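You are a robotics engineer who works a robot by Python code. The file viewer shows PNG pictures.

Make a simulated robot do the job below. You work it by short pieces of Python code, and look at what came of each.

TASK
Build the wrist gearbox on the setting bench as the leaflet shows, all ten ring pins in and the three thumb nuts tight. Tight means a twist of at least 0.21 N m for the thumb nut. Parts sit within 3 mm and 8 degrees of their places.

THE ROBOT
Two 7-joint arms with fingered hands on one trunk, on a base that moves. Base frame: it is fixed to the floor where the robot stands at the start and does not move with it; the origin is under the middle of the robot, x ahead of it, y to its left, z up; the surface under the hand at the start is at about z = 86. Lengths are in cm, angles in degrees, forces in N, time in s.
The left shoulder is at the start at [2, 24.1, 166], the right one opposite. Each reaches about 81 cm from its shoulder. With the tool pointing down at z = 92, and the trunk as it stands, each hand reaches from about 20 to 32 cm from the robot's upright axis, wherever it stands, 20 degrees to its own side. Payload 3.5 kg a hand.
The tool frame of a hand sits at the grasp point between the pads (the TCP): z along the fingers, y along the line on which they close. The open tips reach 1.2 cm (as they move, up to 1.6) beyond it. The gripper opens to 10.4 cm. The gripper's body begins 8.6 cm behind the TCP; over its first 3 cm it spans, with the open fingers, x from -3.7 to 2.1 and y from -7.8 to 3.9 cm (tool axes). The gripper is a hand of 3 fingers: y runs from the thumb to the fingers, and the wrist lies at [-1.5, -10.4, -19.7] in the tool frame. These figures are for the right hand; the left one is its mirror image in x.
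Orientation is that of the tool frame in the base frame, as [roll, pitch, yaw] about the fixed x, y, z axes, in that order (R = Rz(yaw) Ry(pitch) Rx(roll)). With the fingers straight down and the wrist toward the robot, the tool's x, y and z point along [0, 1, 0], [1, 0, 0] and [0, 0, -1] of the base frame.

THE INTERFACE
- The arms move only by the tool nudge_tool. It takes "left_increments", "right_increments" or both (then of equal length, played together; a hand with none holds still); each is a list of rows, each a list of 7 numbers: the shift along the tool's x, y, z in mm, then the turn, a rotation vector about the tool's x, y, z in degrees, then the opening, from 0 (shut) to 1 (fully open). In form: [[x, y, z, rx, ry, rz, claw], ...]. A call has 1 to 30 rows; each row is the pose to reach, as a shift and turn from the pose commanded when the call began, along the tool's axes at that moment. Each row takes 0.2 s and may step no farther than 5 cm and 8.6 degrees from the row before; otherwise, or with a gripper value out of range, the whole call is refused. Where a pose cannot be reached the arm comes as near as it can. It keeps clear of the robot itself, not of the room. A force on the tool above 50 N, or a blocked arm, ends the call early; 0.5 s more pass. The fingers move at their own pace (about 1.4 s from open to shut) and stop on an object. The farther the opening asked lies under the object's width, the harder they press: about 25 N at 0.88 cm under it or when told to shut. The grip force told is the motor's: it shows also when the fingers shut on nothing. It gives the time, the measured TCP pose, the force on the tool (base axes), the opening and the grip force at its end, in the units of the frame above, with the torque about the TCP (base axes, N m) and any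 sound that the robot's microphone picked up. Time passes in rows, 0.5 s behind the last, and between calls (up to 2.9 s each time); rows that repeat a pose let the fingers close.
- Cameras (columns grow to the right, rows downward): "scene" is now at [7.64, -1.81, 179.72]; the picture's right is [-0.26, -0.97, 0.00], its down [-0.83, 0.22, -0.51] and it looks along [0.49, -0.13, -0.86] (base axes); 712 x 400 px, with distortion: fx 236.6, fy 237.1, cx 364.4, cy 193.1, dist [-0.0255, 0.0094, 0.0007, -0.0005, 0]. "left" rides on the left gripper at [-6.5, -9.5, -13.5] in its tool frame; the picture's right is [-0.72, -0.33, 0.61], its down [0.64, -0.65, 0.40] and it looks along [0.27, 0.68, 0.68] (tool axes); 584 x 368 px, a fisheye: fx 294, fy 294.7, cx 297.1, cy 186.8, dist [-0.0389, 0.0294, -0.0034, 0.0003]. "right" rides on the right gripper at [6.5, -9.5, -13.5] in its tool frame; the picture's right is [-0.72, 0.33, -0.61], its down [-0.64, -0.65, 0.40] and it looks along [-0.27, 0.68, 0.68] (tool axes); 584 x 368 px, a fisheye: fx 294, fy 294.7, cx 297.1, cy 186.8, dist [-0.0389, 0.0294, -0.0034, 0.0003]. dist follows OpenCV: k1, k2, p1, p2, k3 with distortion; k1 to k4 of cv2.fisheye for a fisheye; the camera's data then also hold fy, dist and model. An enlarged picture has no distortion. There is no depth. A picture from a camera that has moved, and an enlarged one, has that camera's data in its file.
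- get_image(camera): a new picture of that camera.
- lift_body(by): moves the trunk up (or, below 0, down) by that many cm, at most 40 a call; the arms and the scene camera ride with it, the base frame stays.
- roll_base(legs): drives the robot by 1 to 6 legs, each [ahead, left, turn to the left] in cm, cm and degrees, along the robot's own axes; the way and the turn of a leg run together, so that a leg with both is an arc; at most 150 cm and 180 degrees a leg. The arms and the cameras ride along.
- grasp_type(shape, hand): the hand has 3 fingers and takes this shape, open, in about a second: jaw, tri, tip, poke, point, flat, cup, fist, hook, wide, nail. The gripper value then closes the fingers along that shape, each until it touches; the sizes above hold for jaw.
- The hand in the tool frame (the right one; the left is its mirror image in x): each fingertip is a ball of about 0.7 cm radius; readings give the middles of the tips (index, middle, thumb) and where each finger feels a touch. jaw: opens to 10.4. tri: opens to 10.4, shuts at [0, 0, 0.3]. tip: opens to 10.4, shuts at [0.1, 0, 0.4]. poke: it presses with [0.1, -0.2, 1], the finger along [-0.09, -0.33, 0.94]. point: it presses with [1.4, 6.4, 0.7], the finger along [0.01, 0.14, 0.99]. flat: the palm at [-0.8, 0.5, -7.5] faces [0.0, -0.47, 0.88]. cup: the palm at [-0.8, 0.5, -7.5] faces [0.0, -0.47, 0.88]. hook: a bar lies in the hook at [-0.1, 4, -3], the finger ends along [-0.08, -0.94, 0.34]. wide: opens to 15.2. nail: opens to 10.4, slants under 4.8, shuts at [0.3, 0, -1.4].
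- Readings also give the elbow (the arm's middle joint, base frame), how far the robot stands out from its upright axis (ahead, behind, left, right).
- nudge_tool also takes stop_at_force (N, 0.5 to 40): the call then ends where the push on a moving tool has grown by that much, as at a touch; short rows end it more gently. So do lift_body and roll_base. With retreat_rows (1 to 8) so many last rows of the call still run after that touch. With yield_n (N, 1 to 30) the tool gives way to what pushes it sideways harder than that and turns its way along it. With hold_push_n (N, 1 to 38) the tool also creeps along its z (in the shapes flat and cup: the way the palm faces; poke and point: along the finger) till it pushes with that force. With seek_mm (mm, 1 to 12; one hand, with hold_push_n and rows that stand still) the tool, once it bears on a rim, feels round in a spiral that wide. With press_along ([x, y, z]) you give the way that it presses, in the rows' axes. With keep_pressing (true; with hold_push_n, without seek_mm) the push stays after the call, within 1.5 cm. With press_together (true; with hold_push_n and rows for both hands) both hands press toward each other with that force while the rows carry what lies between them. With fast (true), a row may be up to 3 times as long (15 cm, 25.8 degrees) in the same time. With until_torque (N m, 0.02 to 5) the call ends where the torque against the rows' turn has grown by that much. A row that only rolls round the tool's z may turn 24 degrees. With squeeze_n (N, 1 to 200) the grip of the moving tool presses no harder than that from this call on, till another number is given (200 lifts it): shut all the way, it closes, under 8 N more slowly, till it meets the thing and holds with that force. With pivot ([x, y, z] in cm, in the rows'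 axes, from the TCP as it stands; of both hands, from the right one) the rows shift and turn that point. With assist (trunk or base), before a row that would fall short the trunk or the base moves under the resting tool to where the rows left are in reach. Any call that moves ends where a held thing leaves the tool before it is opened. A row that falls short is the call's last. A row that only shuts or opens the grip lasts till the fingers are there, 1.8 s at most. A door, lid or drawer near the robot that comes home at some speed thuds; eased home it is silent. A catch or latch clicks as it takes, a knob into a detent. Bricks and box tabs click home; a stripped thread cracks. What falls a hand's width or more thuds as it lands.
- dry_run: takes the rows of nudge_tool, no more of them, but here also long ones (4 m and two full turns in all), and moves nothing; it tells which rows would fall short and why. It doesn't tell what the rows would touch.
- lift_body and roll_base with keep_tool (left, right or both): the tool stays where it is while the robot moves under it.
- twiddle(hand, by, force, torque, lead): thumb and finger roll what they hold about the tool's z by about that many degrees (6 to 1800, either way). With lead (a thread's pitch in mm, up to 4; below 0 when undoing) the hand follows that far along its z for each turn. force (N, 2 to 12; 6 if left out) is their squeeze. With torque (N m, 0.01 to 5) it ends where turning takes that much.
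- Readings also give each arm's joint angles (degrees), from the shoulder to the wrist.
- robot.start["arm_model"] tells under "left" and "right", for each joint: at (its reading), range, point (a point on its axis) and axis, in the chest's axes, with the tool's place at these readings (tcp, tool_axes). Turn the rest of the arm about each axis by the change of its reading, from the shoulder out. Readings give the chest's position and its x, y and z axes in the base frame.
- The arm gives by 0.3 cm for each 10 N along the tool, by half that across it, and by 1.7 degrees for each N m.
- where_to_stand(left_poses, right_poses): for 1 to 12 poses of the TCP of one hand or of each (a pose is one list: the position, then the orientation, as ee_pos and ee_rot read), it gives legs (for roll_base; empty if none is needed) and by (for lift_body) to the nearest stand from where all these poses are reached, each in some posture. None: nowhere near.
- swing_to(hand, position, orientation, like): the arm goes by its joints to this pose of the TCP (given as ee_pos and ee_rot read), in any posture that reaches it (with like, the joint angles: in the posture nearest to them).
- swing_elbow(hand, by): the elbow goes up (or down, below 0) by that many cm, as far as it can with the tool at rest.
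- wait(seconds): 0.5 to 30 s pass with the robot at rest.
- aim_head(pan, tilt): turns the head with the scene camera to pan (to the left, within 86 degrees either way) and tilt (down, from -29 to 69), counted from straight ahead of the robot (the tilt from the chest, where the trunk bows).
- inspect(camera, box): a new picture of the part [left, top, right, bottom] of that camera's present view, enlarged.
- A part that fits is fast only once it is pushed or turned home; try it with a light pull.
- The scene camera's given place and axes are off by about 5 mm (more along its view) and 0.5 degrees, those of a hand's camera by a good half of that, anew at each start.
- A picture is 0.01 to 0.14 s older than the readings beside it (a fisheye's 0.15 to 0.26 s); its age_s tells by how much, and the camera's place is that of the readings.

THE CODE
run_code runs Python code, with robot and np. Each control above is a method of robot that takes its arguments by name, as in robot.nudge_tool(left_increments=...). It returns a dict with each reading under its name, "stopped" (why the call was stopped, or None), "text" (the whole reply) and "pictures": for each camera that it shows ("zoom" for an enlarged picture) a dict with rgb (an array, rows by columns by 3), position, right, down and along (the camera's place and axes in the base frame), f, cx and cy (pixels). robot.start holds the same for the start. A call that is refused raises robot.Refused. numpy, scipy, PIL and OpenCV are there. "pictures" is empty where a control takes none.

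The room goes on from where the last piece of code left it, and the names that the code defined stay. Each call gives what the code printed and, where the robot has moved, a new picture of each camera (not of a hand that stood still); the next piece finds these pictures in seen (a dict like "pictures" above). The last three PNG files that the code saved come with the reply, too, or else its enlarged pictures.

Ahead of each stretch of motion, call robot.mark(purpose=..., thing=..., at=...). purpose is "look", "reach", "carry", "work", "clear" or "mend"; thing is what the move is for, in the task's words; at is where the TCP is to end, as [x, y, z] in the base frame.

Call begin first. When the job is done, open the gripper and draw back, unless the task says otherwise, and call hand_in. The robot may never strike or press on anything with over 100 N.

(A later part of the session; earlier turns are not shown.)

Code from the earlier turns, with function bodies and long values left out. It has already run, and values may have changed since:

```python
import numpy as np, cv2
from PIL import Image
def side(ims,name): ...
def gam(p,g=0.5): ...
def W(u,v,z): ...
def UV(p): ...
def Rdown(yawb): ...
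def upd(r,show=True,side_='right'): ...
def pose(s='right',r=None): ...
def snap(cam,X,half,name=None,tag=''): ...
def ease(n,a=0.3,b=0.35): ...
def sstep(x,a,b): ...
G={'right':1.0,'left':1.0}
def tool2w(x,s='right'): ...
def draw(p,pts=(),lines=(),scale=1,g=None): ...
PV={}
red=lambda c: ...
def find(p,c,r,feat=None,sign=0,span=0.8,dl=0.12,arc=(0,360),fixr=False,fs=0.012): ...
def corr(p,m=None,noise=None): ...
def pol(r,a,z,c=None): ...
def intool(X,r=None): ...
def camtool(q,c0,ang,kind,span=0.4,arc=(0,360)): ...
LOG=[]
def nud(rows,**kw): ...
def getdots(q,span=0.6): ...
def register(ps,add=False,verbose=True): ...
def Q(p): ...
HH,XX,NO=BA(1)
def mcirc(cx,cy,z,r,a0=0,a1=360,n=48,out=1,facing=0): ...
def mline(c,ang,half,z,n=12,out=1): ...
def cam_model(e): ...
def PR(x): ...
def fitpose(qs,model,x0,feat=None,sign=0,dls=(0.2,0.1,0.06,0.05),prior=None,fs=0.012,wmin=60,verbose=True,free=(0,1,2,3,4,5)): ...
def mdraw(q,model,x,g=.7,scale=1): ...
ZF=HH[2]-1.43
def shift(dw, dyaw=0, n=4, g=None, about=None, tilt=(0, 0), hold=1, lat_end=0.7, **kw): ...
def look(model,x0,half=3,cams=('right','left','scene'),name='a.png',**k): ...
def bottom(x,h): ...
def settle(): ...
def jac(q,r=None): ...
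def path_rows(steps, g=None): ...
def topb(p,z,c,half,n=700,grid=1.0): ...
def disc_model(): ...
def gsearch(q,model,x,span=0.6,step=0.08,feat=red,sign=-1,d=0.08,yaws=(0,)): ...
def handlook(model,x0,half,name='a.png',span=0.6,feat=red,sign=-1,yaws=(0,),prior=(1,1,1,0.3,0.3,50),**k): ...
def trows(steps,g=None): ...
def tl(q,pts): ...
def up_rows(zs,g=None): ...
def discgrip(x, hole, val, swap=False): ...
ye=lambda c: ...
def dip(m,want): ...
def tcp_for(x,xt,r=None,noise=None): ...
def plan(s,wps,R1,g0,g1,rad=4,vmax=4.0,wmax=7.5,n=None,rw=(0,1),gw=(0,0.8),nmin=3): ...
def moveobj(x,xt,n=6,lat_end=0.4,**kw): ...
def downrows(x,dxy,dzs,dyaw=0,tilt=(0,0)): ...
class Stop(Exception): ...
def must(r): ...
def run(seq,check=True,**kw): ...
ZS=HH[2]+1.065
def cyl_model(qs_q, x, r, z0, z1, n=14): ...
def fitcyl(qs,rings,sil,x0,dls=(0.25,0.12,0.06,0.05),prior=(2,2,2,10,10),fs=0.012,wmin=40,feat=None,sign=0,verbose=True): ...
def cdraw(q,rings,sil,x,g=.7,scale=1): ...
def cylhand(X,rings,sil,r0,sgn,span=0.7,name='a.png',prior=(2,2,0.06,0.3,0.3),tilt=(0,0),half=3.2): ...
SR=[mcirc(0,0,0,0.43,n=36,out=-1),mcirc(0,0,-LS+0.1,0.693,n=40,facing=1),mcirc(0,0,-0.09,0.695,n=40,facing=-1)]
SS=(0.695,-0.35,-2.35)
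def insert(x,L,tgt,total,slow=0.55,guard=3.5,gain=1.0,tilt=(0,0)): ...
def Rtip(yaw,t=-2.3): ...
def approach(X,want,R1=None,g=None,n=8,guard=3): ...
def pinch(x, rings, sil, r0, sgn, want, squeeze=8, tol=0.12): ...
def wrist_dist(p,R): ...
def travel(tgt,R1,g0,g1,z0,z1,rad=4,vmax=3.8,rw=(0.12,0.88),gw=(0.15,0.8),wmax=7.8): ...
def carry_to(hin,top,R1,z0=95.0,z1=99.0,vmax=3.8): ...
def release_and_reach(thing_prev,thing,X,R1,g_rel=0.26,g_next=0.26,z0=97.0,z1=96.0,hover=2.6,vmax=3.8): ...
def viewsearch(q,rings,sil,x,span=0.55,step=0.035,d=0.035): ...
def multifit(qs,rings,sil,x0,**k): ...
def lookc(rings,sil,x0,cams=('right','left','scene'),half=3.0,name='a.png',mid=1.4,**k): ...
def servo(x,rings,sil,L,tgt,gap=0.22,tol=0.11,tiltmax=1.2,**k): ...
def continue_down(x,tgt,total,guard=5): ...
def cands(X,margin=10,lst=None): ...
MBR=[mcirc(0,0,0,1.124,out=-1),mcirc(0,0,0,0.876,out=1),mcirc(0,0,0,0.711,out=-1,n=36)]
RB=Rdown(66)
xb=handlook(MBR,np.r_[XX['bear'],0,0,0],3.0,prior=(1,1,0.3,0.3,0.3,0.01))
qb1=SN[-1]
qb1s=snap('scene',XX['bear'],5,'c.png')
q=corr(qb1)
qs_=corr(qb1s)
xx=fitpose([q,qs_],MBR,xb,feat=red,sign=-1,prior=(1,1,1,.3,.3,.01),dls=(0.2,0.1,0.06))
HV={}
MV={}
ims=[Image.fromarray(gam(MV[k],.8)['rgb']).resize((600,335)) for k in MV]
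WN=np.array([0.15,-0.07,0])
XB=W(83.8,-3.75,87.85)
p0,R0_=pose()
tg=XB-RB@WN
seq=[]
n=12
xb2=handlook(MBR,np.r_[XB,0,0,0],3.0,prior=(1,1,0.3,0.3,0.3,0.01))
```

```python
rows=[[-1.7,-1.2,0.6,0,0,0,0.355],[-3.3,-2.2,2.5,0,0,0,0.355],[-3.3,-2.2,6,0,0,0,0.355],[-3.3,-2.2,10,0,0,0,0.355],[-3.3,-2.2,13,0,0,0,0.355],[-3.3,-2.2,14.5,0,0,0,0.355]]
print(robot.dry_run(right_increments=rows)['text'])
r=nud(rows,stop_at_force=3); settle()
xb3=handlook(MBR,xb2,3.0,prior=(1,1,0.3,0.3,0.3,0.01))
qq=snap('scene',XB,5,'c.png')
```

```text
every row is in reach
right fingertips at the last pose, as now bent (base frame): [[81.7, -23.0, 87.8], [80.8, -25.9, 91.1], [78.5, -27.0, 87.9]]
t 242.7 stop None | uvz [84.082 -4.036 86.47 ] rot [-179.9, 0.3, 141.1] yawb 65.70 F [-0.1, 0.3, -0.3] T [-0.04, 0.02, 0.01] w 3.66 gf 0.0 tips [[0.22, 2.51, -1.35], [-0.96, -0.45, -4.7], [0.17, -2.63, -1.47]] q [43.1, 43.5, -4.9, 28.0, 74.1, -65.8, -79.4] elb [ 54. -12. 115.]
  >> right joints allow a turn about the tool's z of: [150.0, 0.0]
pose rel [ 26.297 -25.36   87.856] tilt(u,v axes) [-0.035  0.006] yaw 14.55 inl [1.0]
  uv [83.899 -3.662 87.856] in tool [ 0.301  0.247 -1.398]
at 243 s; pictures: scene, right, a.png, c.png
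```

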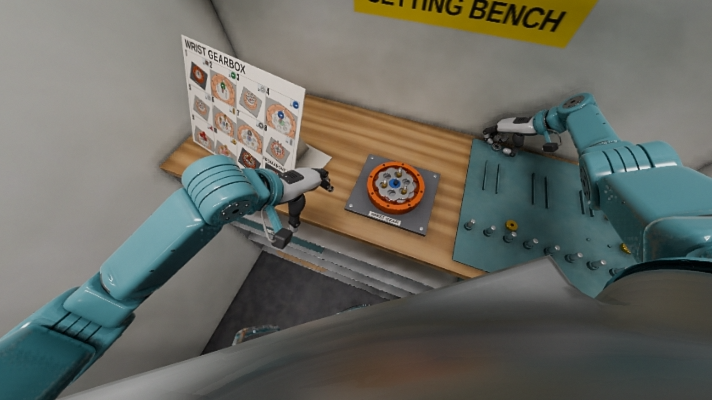

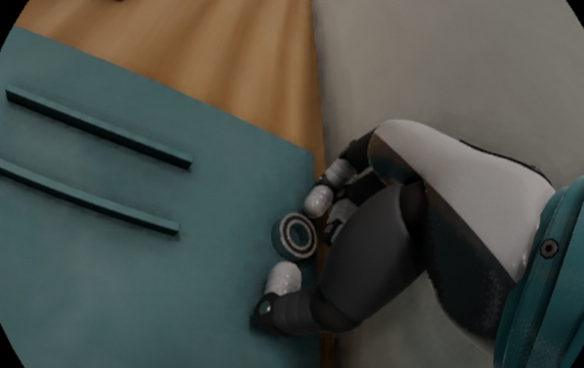

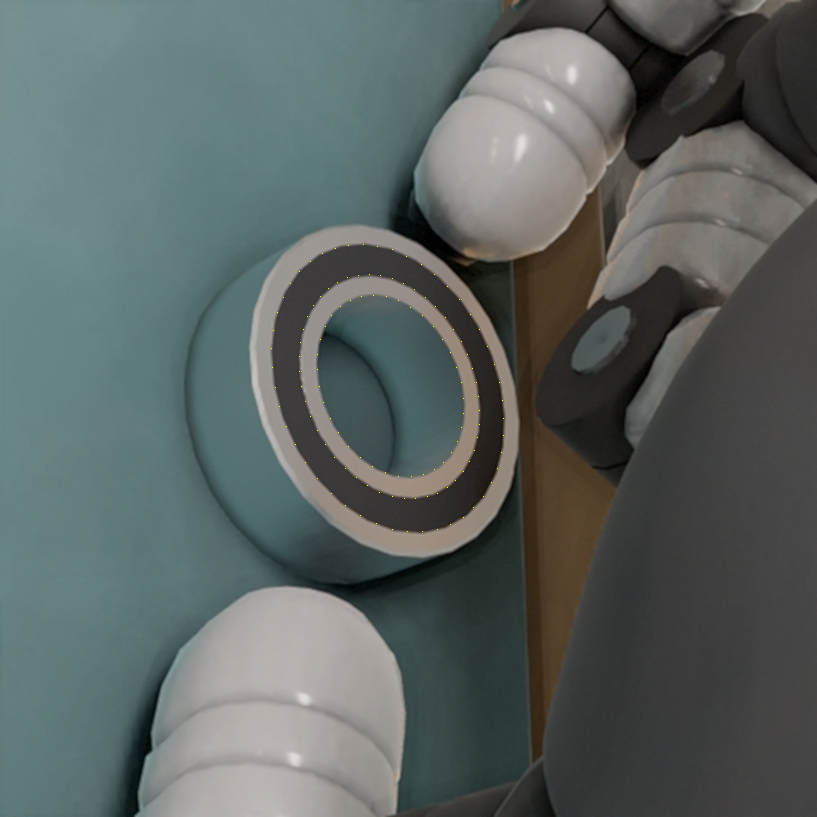

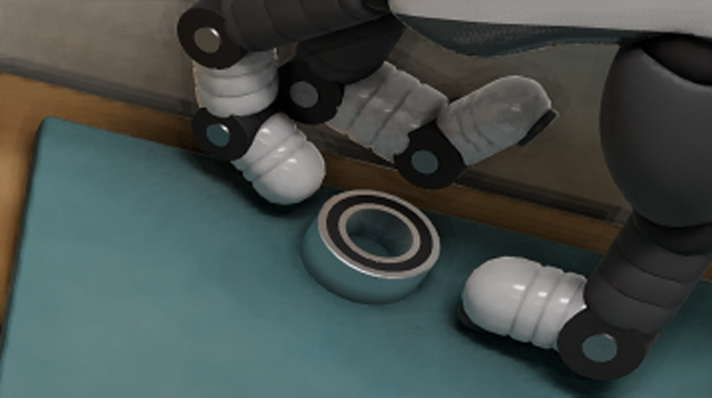

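```python
r=must(nud([[0.7,2.0,0.8,0,0,0,0.355],[0.7,2.0,1.5,0,0,0,0.355]],hold_push_n=3))
xb4=handlook(MBR,xb3,3.0,prior=(1,1,0.3,0.3,0.3,0.01),name='b.png'); m=intool(xb4[:3])
if abs(m[0]-0.17)>0.25 or abs(m[1])>0.4 or m[2]>-1.43: raise Stop('check')
r=must(nud([[0,0,0,0,0,0,0]]*2,hold_push_n=3,squeeze_n=8))
if not r['right_width']>1.8: raise Stop('no grip')
robot.mark(purpose='carry',thing='bearing',at=list(pol(0,0,89.95)))
r=must(nud(up_rows([0.3,0.9,1.7,2.5]))); settle()
xb5=handlook(MBR,np.r_[tool2w([0.15,-0.07,-1.45]),0,0,0],3.0,prior=(1,1,0.5,5,5,0.01))
```

```text
t 244.0 stop None | uvz [84.012 -3.765 86.13 ] rot [180.0, 0.3, 141.1] yawb 65.70 F [0.2, -0.8, 2.2] T [0.05, -0.06, 0.03] w 3.66 gf 0.1 tips [[0.22, 2.51, -1.35], [-0.96, -0.45, -4.7], [0.17, -2.63, -1.47]] q [44.0, 42.9, -5.1, 26.3, 73.9, -65.4, -80.3] elb [ 55. -11. 115.]
  >> right_touch: [[0.5, 2.08, -0.66], -, -]
  >> right joints allow a turn about the tool's z of: [140.0, 0.0]
pose rel [ 26.226 -25.511  88.024] tilt(u,v axes) [0.026 0.002] yaw 14.55 inl [1.0]
  uv [83.827 -3.814 88.024] in tool [ 0.138 -0.12  -1.895]
t 245.7 stop None | uvz [84.007 -3.787 86.13 ] rot [180.0, 0.3, 141.1] yawb 65.70 F [0.2, -0.1, 4.3] T [0.0, 0.04, 0.01] w 1.99 gf 7.6 tips [[0.26, 1.76, -1.43], [-0.93, -0.4, -5.29], [0.15, -1.89, -1.49]] q [44.1, 42.9, -5.1, 26.0, 73.9, -65.3, -80.5] elb [ 55. -11. 115.]
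  >> left_mean force: [0.11, 0.07, -0.02]
  >> right_mean force: [0.1, -0.45, 2.45]
  >> right_touch: [[0.14, 1.2, -1.13], -, [0.06, -1.28, -1.05]]
  >> right joints allow a turn about the tool's z of: [140.0, 0.0]
t 247.1 stop None | uvz [84.023 -3.689 88.37 ] rot [179.8, -0.1, 141.6] yawb 66.20 F [0.5, 0.6, -0.3] T [-0.01, -0.05, 0.01] w 1.92 gf 7.5 tips [[0.26, 1.72, -1.34], [-0.92, -0.23, -5.78], [0.34, -1.93, -1.43]] q [40.0, 45.1, -4.2, 35.8, 74.3, -68.3, -74.1] elb [ 54. -13. 114.]
  >> right_touch: [[0.19, 1.19, -1.15], -, [0.09, -1.31, -1.22]]
  >> right joints allow a turn about the tool's z of: [150.0, 0.0]
pose rel [ 26.079 -25.436  90.141] tilt(u,v axes) [0.117 0.283] yaw 14.55 inl [0.94]
  uv [83.681 -3.738 90.141] in tool [ 0.275 -0.172 -1.791]
at 248 s; pictures: scene, right, b.png, a.png
```

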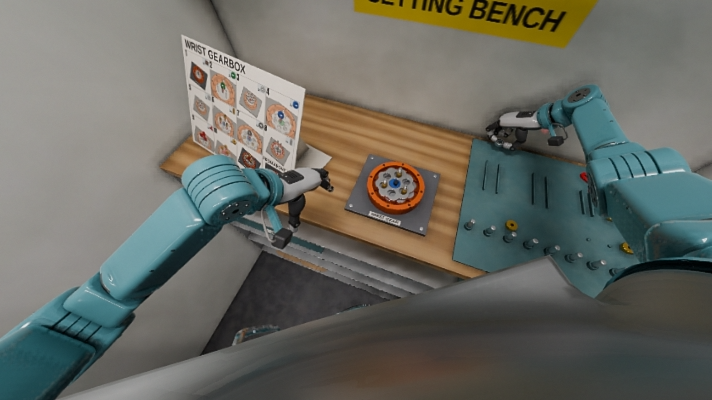

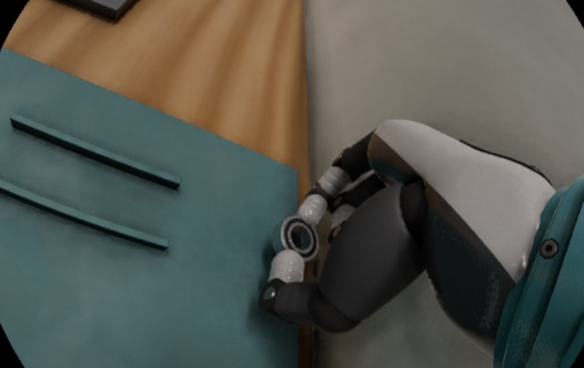

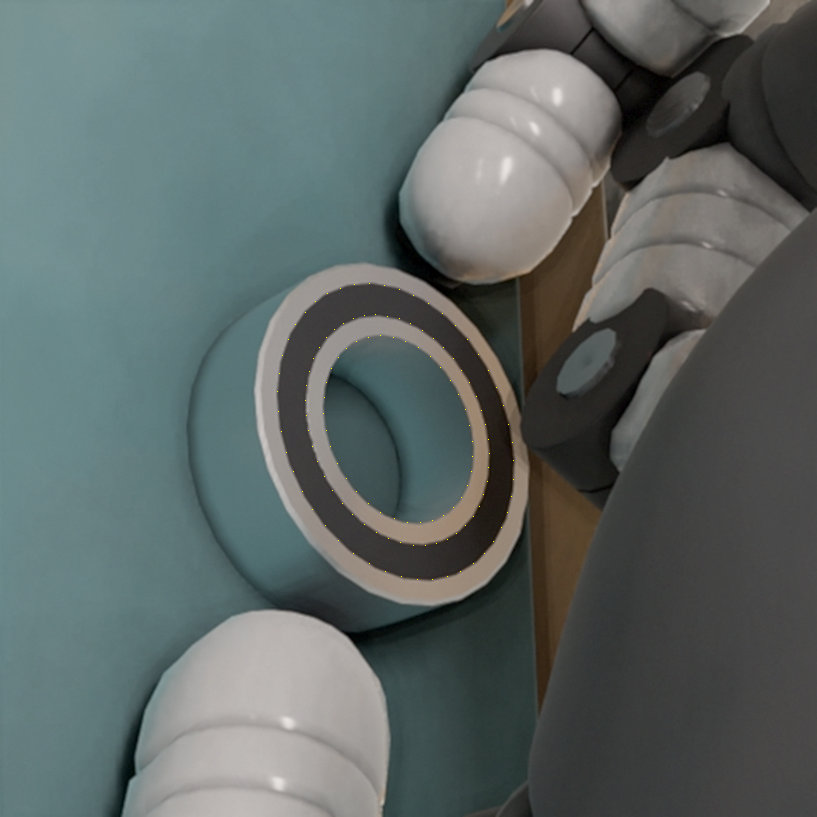

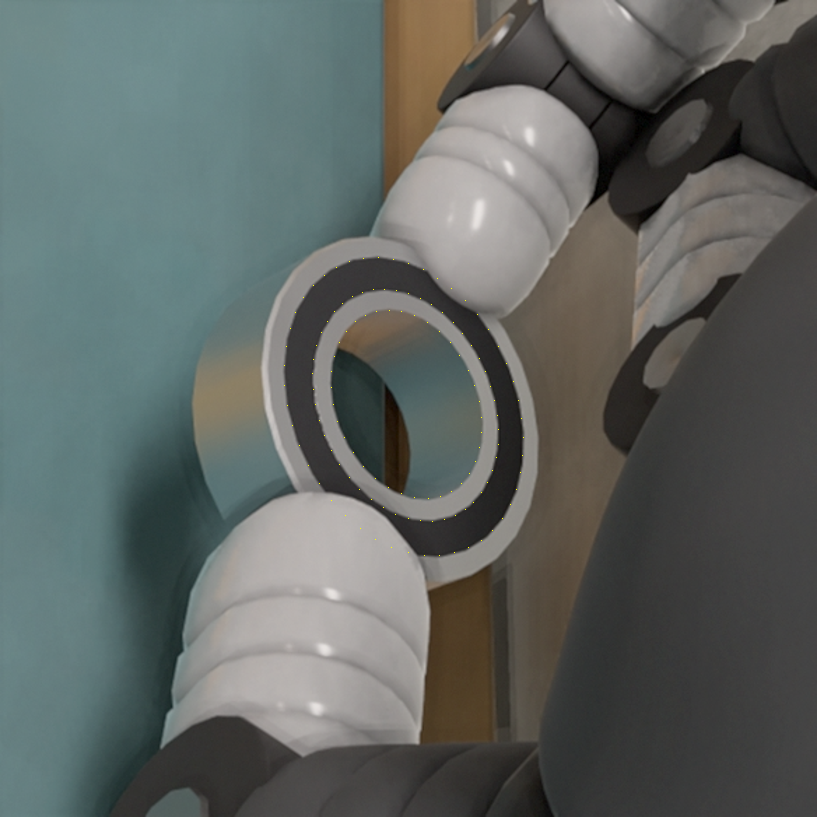

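```python
hin=np.array([0.13,0.0,-1.52]); SH=pol(0,0,ZS)
X=carry_to(hin,pol(0,0,93.75),Rdown(90),z0=92.0,z1=98.0)
xb6=look(MBR,np.r_[X,0,0,0],prior=(1,1,1,5,5,0.01),feat=red,sign=-1,dls=(0.3,0.15,0.08,0.05))
print(intool(xb6[:3]))
```

```text
t 251.1 stop None | uvz [57.957 21.679 92.19 ] rot [-179.9, 0.0, 165.3] yawb 89.90 F [0.3, 0.0, 0.5] T [-0.02, 0.02, 0.02] w 1.91 gf 7.7 tips [[0.3, 1.72, -1.33], [-0.91, -0.19, -5.81], [0.19, -1.92, -1.52]] q [18.5, 35.8, -22.4, 109.6, 55.2, -72.7, -24.6] elb [ 46. -13. 106.]
  >> right_touch: [[0.1, 1.2, -1.07], -, [0.1, -1.31, -1.25]]
  >> right joints allow a turn about the tool's z of: [120.0, -180.0]
pose rel [ 0.139 -0.168 93.792] tilt(u,v axes) [-0.187 -0.256] yaw 14.55 inl [0.78, 0.89, 0.79]
[ 0.235 -0.176 -1.552]
at 252 s; pictures: scene, right, a.png
```

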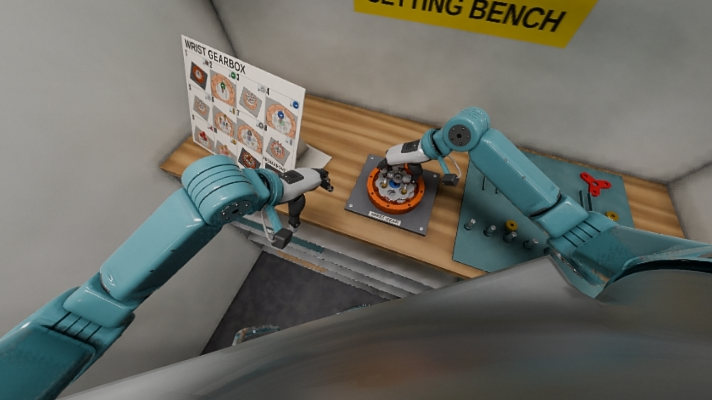

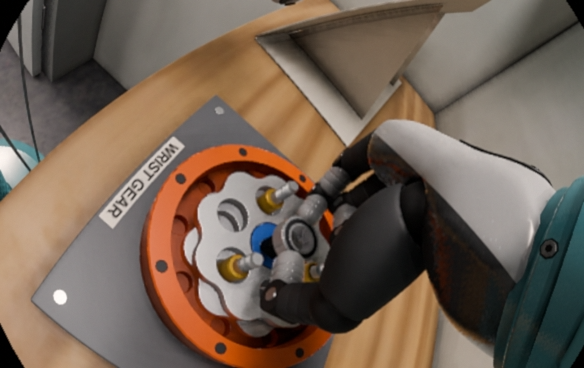

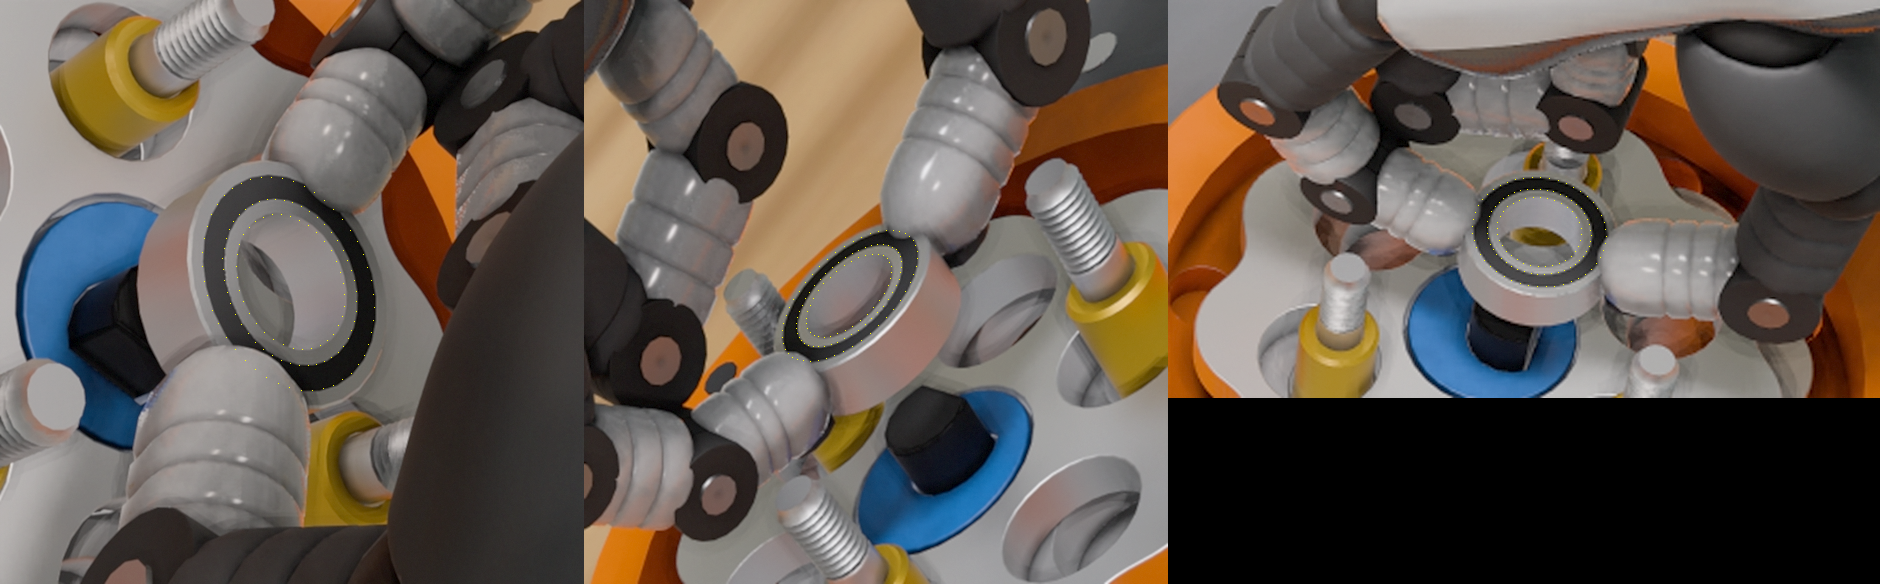

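```python
SHt=pol(0.02,0,ZS)
xt=np.r_[SHt[:2],92.62,xb6[3:]]
must(moveobj(xb6,xt,n=5,lat_end=0.6,stop_at_force=3)); settle()
xb7=look(MBR,xt,prior=(1,1,1,5,5,0.01),feat=red,sign=-1,dls=(0.3,0.15,0.08,0.05))
print(intool(xb7[:3]))
```

```text
t 253.0 stop None | uvz [57.747 21.769 90.97 ] rot [-179.9, 0.1, 165.2] yawb 89.80 F [-0.2, 0.4, 0.8] T [-0.01, -0.02, -0.02] w 1.91 gf 7.8 tips [[0.3, 1.72, -1.33], [-0.91, -0.19, -5.81], [0.19, -1.92, -1.52]] q [17.7, 35.1, -23.1, 108.2, 54.3, -71.1, -25.4] elb [ 46. -12. 106.]
  >> right_touch: [[0.12, 1.2, -1.08], -, [-0.04, -1.35, -1.11]]
  >> right joints allow a turn about the tool's z of: [110.0, -170.0]
pose rel [-0.     0.042 92.588] tilt(u,v axes) [-0.071 -0.216] yaw 14.55 inl [0.93, 0.8, 0.95]
[ 0.161 -0.076 -1.598]
at 254 s; pictures: scene, right, a.png
```

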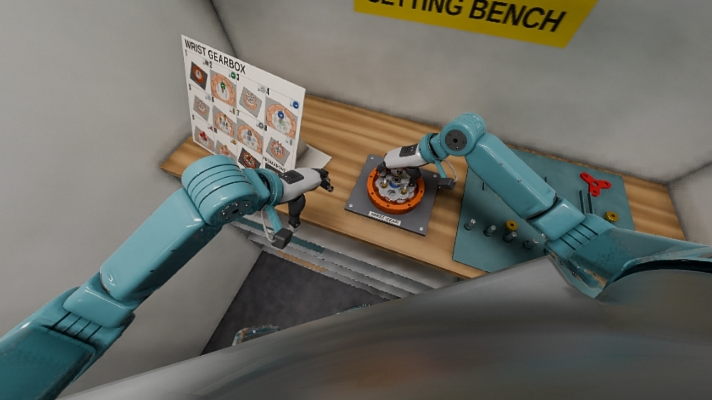

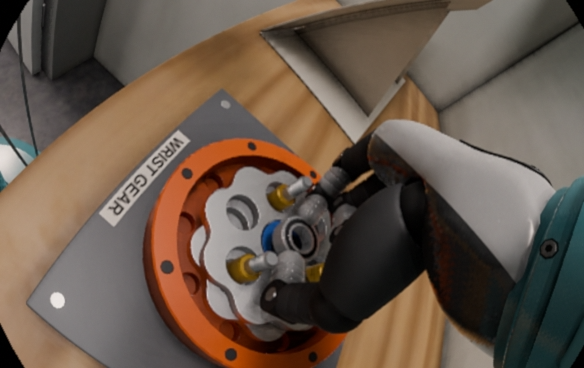

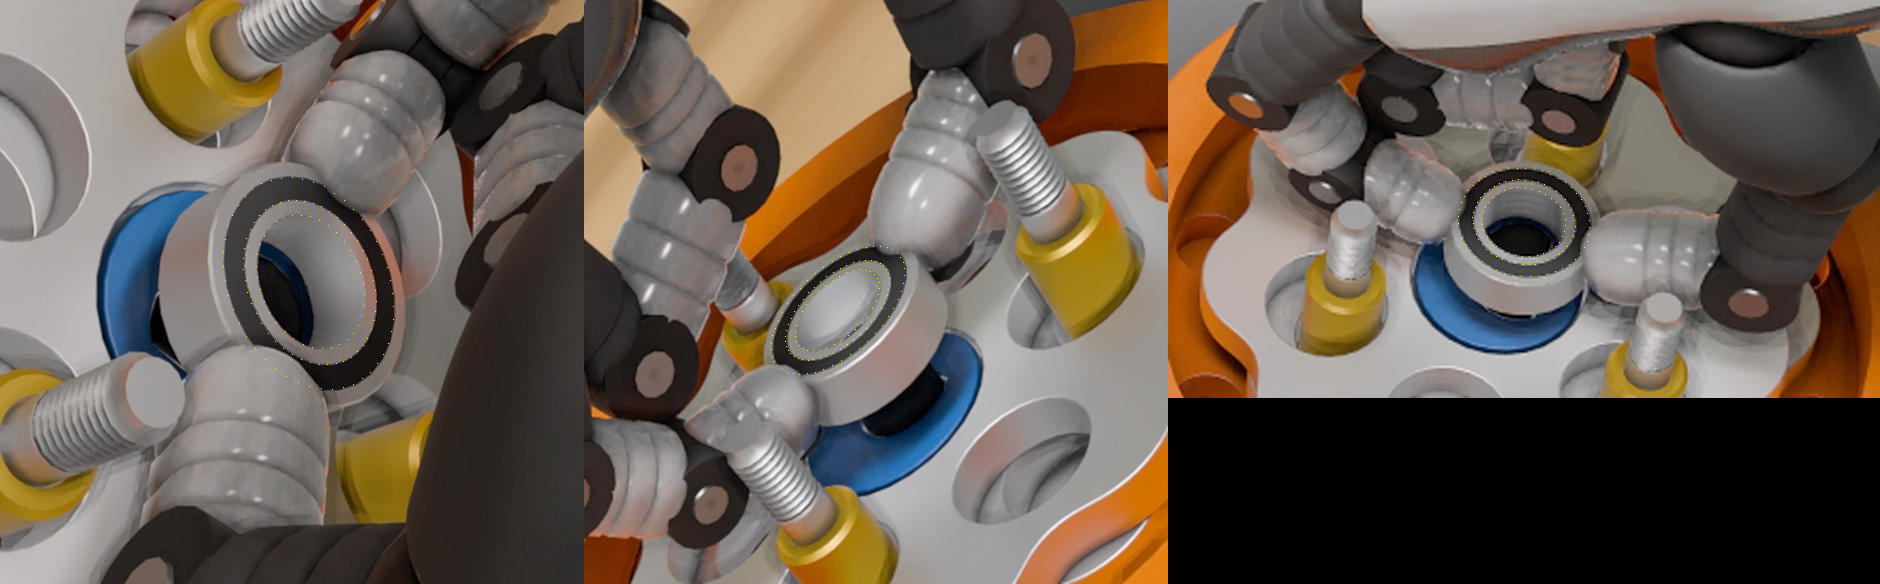

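```python
r=insert(xb7,0.85,SHt,xb7[2]-91.47,slow=0.45,guard=3.5); settle()
xb8=look(MBR,np.r_[SHt[:2],xb7[2]-(90.97-pose()[0][2]),0,0,0],prior=(1,1,1,5,5,0.01),feat=red,sign=-1,dls=(0.3,0.15,0.08,0.05))
print(intool(xb8[:3]))
```

```text
t 255.9 stop None | uvz [57.723 21.784 89.99 ] rot [180.0, 0.1, 165.2] yawb 89.80 F [0.1, 1.2, 1.1] T [0.01, -0.01, 0.02] w 1.94 gf 7.6 tips [[0.3, 1.72, -1.33], [-0.91, -0.19, -5.81], [0.19, -1.92, -1.52]] q [17.0, 34.8, -23.4, 106.9, 53.9, -69.5, -26.5] elb [ 46. -13. 106.]
  >> right_touch: [[0.09, 1.22, -1.08], -, [-0.03, -1.39, -1.28]]
  >> right joints allow a turn about the tool's z of: [100.0, -170.0]
pose rel [-0.019  0.003 91.569] tilt(u,v axes) [ 0.078 -0.286] yaw 14.55 inl [0.92, 0.89, 0.93]
[ 0.153 -0.097 -1.589]
at 256 s; pictures: scene, right, a.png
```

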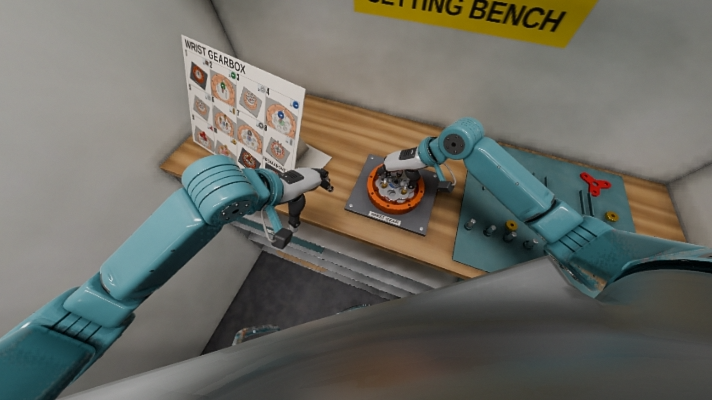

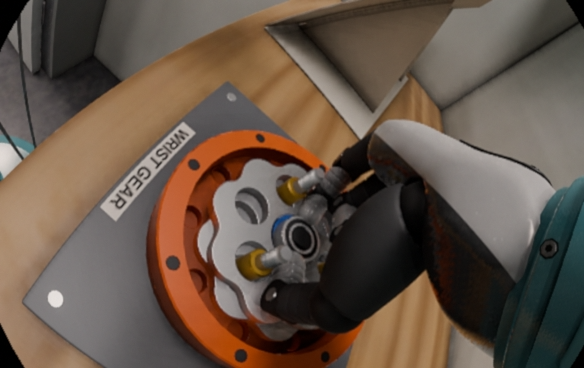

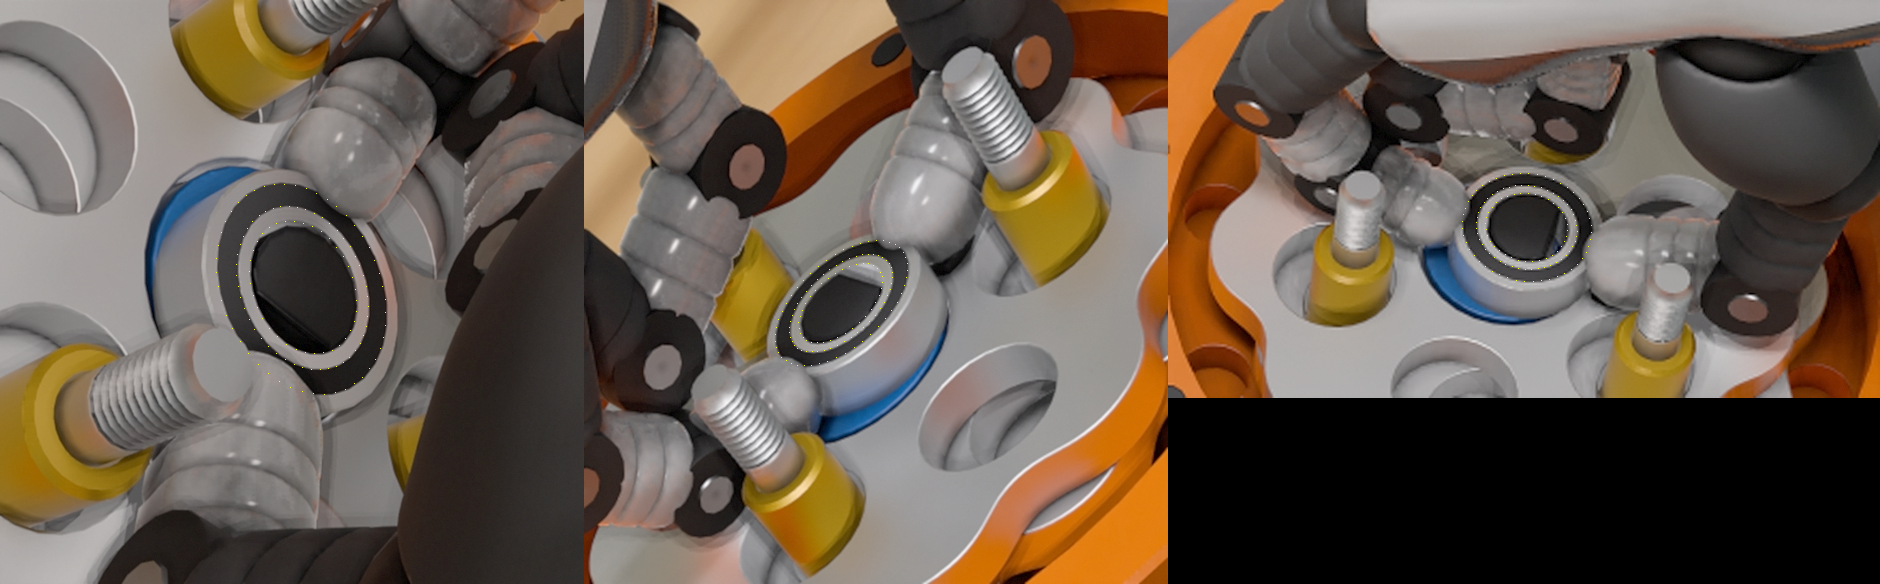

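```python
print(SS,[(np.round(np.linalg.norm(m['P'][0,:2]),3),m['P'][0,2],m['facing'],len(m['P'])) for m in SR])
ANG=[18,-18,54,-54,90,-90,126,-126,162,-162]
def ring(c,r,n=60): t=np.linspace(0,2*np.pi,n,endpoint=False); return np.array(c)+r*np.stack([np.cos(t),np.sin(t),0*t],1)
q=HV['scene']
side([draw(q,lines=[ring(pol(5.6,a,90.64),0.59) for a in ANG]+[ring(pol(5.6,a,ZF),0.635,30) for a in ANG],g=.7,scale=2.2)],'a.png')
ims=[]
for k,p in PV.items():
    ims.append(Image.fromarray(gam(p if isinstance(p,dict) else p[0],.8)['rgb']).resize((450,450)))
side(ims[:4],'b.png')
print({k:(type(v), v['cam'] if isinstance(v,dict) else [a['cam'] for a in v]) for k,v in PV.items()})
```

```text
(0.695, -0.35, -2.35) [(np.float64(0.43), np.float64(0.0), 0, 36), (np.float64(0.693), np.float64(-2.56), 1, 40), (np.float64(0.695), np.float64(-0.09), -1, 40)]
{'p1': (<class 'dict'>, 'right'), 'p3': (<class 'dict'>, 'right'), 'p5': (<class 'dict'>, 'right'), 'p7': (<class 'dict'>, 'right'), 'p8': (<class 'dict'>, 'right'), 'p9': (<class 'dict'>, 'right')}
at 256 s; pictures: a.png, b.png
```

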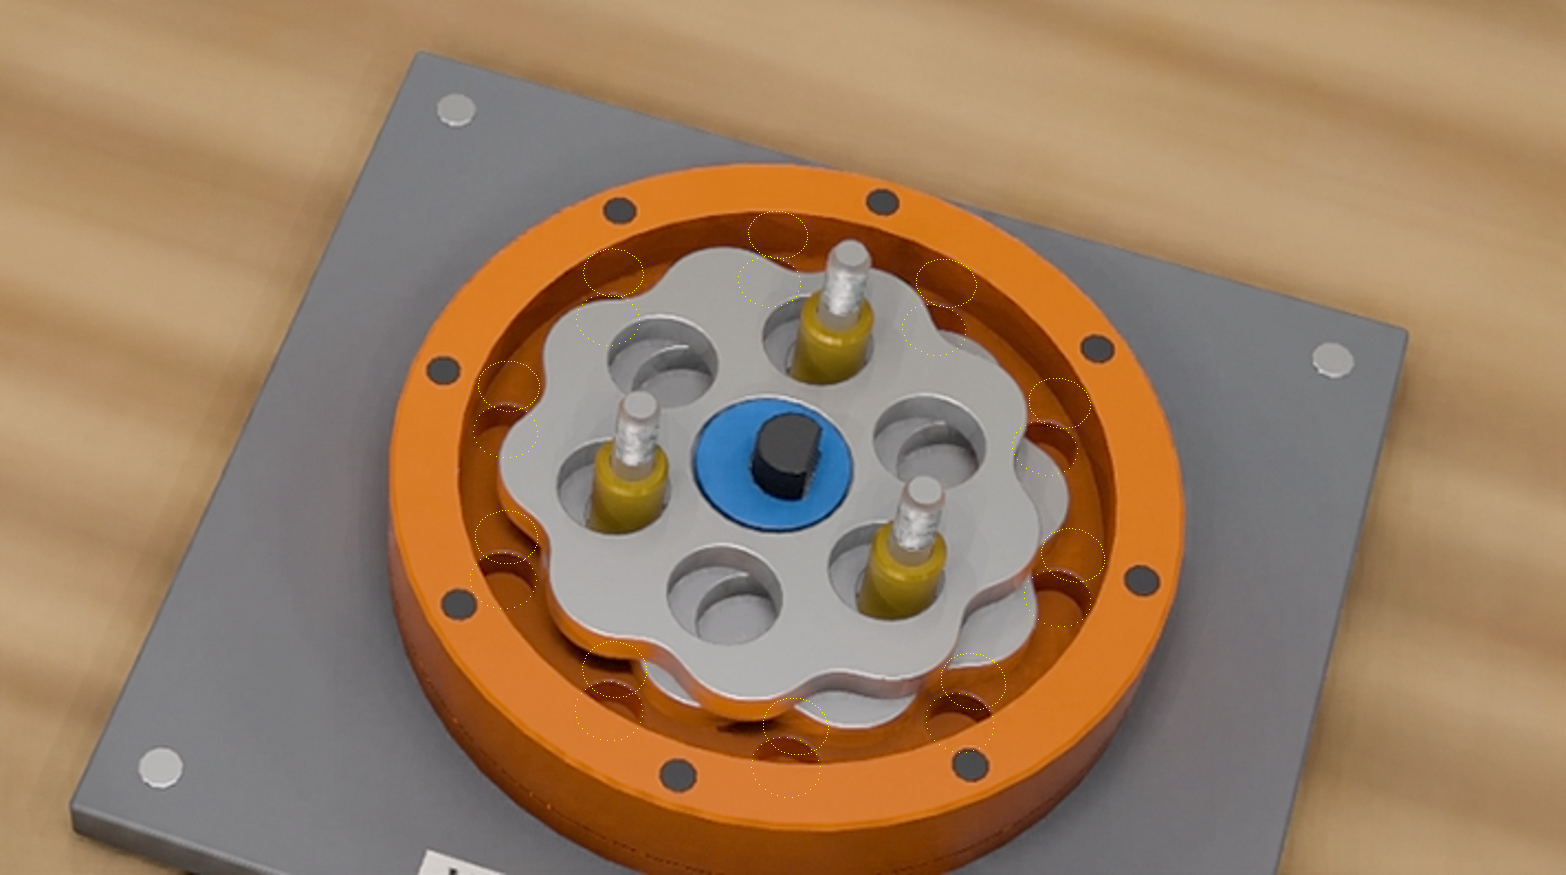

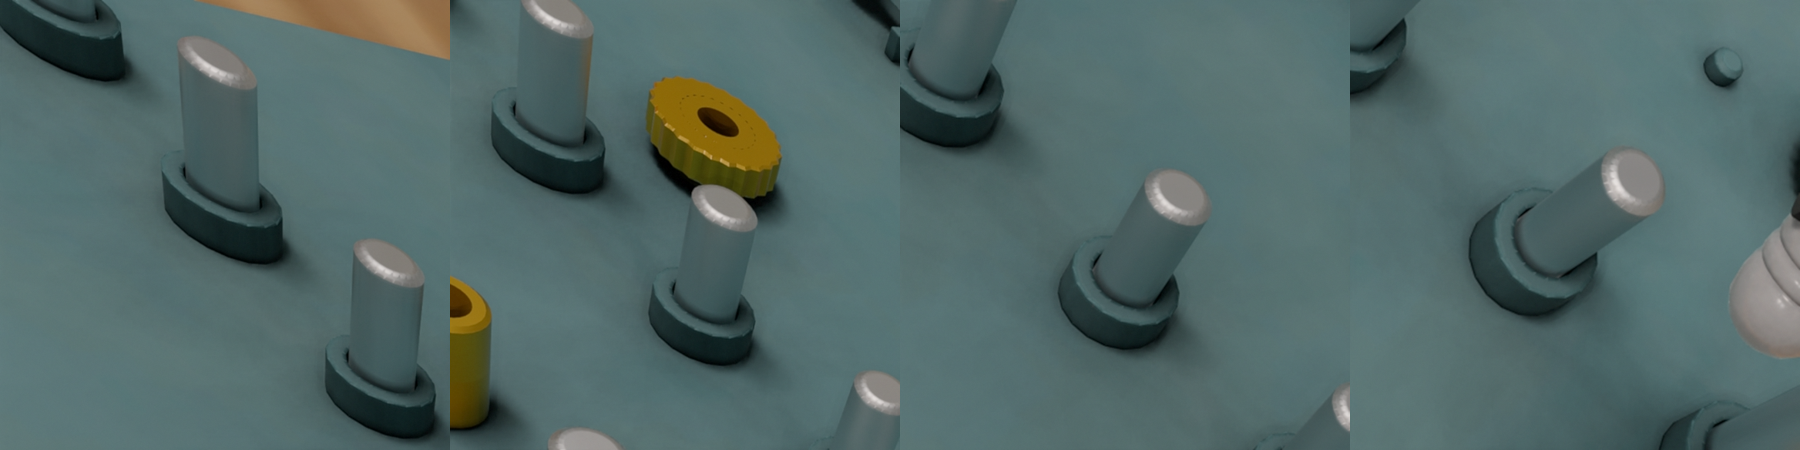

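```python
for k,X in [('p0',W(53.9,0.85,90.22)),('p2',W(53.9,-8.8,90.22))]:
    f=find(corr(MV[k]),X,0.58,red,-1,0.6); print(k,UV(f['c']),f['r'],f['inl']); XX[k]=f['c']
f=find(corr(MV['p0']),XX['p1'],0.58,red,-1,0.6); print('p1',UV(f['c']),f['r'],f['inl'],UV(XX['p1']))
robot.mark(purpose='clear',thing='bearing',at=list(pose()[0]+[0,0,5]))
r=nud([[0,0,0,0,0,0,0.305]])
xb9=look(MBR,np.r_[SHt[:2],91.5,0,0,0],prior=(1,1,1,5,5,0.01),feat=red,sign=-1,dls=(0.15,0.08,0.05),name='b.png')
if xb9[2]>91.62: raise Stop('bearing high')
PT={k:np.r_[XX[k][:2],90.35] for k in XX if k[0]=='p'}
RP=Rtip(88)
robot.mark(purpose='reach',thing='ring pin 1',at=list(PT['p0']-[0,0,0.4]))
must(run(travel(PT['p0']+[0,0,2.8],RP,0.305,0.305,97.5,96.5,rad=2.5)))
upd(robot.grasp_type(shape='tip',hand='right')); G['right']=1.0
settle()
qp=corr(snap('right',PT['p0']-[0,0,1.2],3.2,'a.png'))
```

```text
p0 [53.909  0.92  90.22 ] 0.5262386947815266 0.7083333333333334
p2 [53.908 -8.858 90.22 ] 0.5970254216843001 0.875
p1 [53.878 -3.961 90.226] 0.544070795443765 0.5694444444444444 [53.916 -3.937 90.226]
t 257.9 stop None | uvz [57.689 21.754 89.95 ] rot [-179.9, 0.0, 165.2] yawb 89.80 F [1.3, 0.0, 0.1] T [-0.02, 0.0, 0.04] w 3.33 gf 7.8 tips [[0.17, 2.28, -1.4], [-0.87, -0.35, -4.86], [0.14, -2.33, -1.51]] q [17.0, 34.8, -23.4, 106.9, 54.0, -69.5, -26.5] elb [ 46. -13. 106.]
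  >> left_mean force: [0.01, 0.09, -0.12]
  >> right_mean force: [0.16, -0.47, 1.17]
  >> right_touch: [[0.57, 1.89, -0.69], -, -]
  >> right joints allow a turn about the tool's z of: [100.0, -170.0]
pose rel [-0.01  -0.024 91.571] tilt(u,v axes) [-0.002 -0.238] yaw 14.55 inl [0.96, 0.92, 0.98]
t 260.5 stop None | uvz [53.867  0.804 92.95 ] rot [177.9, 0.1, 163.3] yawb 87.90 F [-0.6, -0.5, 0.1] T [0.0, -0.02, 0.0] w 3.16 gf 0.2 tips [[0.17, 2.28, -1.4], [-0.81, -0.37, -4.73], [0.12, -2.37, -1.54]] q [-34.2, 45.6, 25.5, 125.9, 78.7, -66.0, -47.9] elb [ 34. -29. 112.]
  >> right joints allow a turn about the tool's z of: [60.0, -190.0]
t 261.4 stop None | uvz [53.864  0.814 92.97 ] rot [178.1, 0.1, 163.4] yawb 88.00 F [0.1, -0.3, 0.8] T [-0.02, 0.0, 0.04] w 8.76 gf 0.1 tips [[0.07, 5.46, 0.28], [-0.81, -0.37, -4.73], [0.03, -5.66, 0.24]] q [-34.2, 45.6, 25.5, 126.0, 78.6, -66.0, -47.8] elb [ 34. -29. 112.]
at 262 s; pictures: scene, right, b.png, a.png
```

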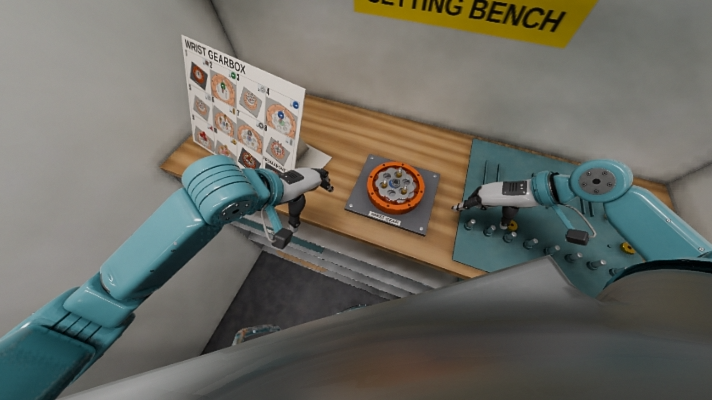

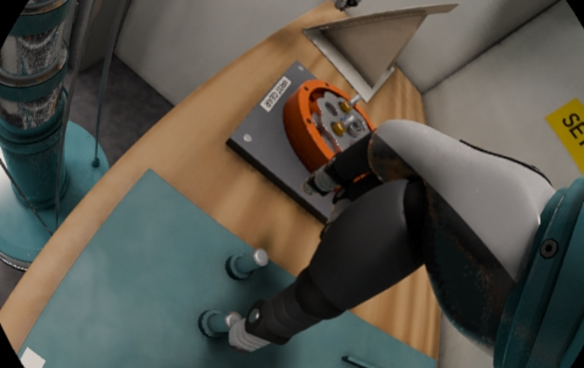

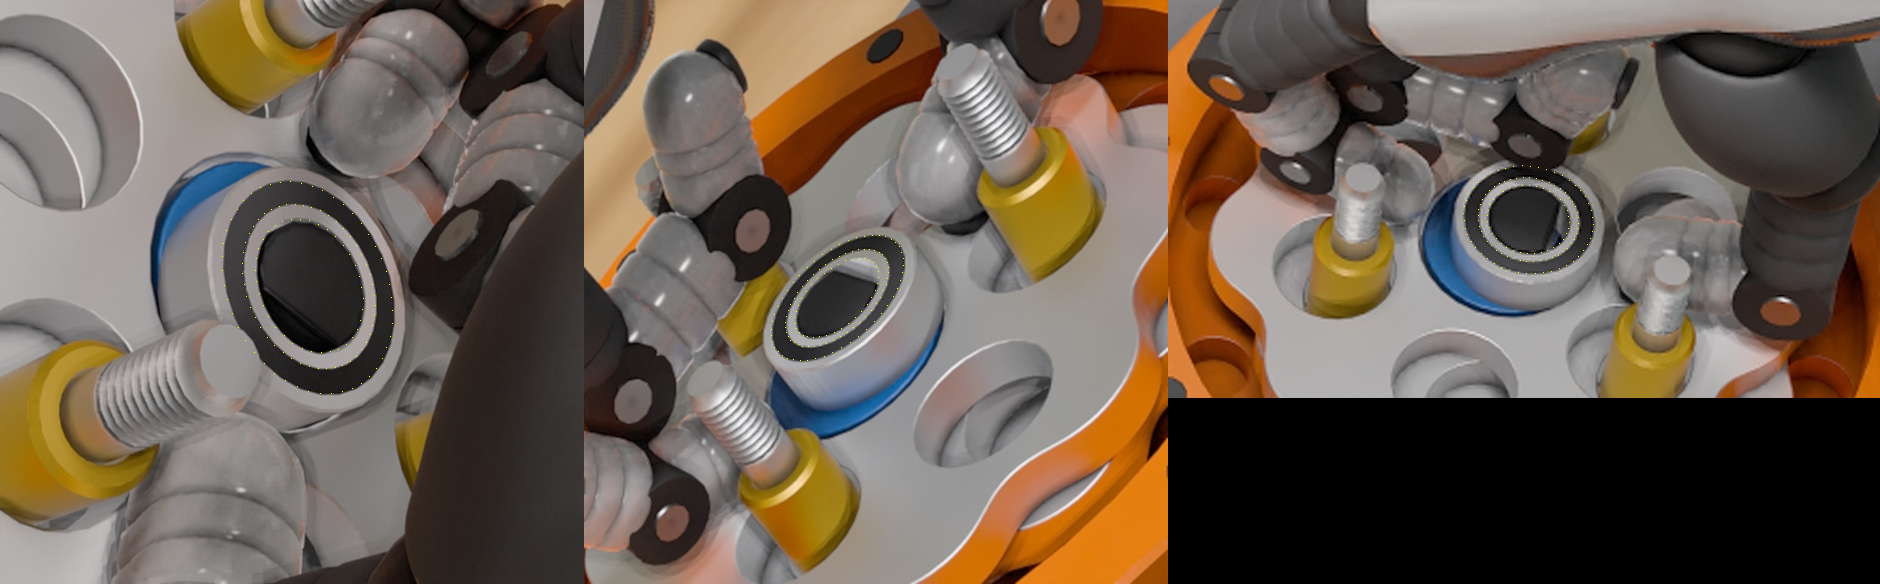

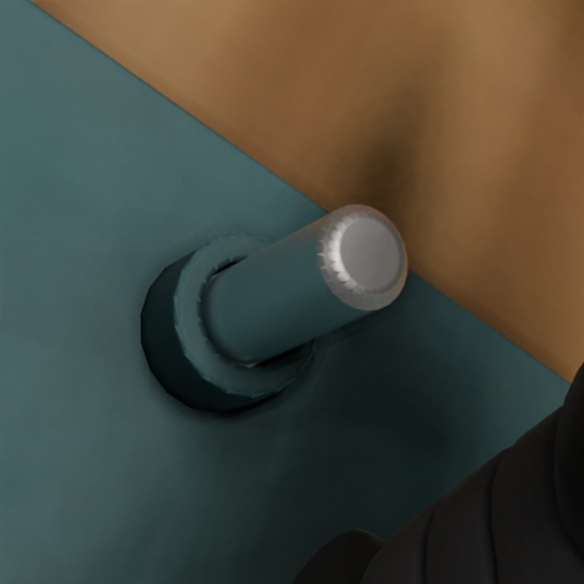

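```python
qs_=corr(snap('scene',PT['p0']-[0,0,1.2],3.2))
for q in (qp,qs_):
    for r0,z,sg in [(0.42,90.35,0),(0.59,90.2,-1)]:
        f=find(q,np.r_[PT['p0'][:2],z],r0,red if sg else None,sg,0.4,dl=0.07); print(q['cam'],r0,UV(f['c']),round(f['r'],3),f['inl'])
PRG=[mcirc(0,0,0,0.42,n=30),mcirc(0,0,-0.17,0.595,n=40)]
PSL=(0.597,-0.35,-2.3)
xp=multifit([qp,qs_],PRG,PSL,np.r_[PT['p0'],0,0,0],prior=(2,2,2,1,1))
side([cdraw(q,PRG,PSL,xp,scale=1.5) for q in (qp,qs_)],'a.png')
```

```text
right 0.42 [54.015  1.191 90.35 ] 0.455 0.6388888888888888
right 0.59 [54.033  1.13  90.2  ] 0.61 0.9166666666666666
scene 0.42 [53.971  0.833 90.35 ] 0.45 0.6527777777777778
scene 0.59 [53.92   0.851 90.2  ] 0.6 0.9027777777777778
cyl rel [ -3.745 -20.783  90.49 ] uv [53.853  0.888 90.49 ] tilt [-0.238 -0.049] inl [0.6, 0.72]
at 262 s; pictures: a.png
```

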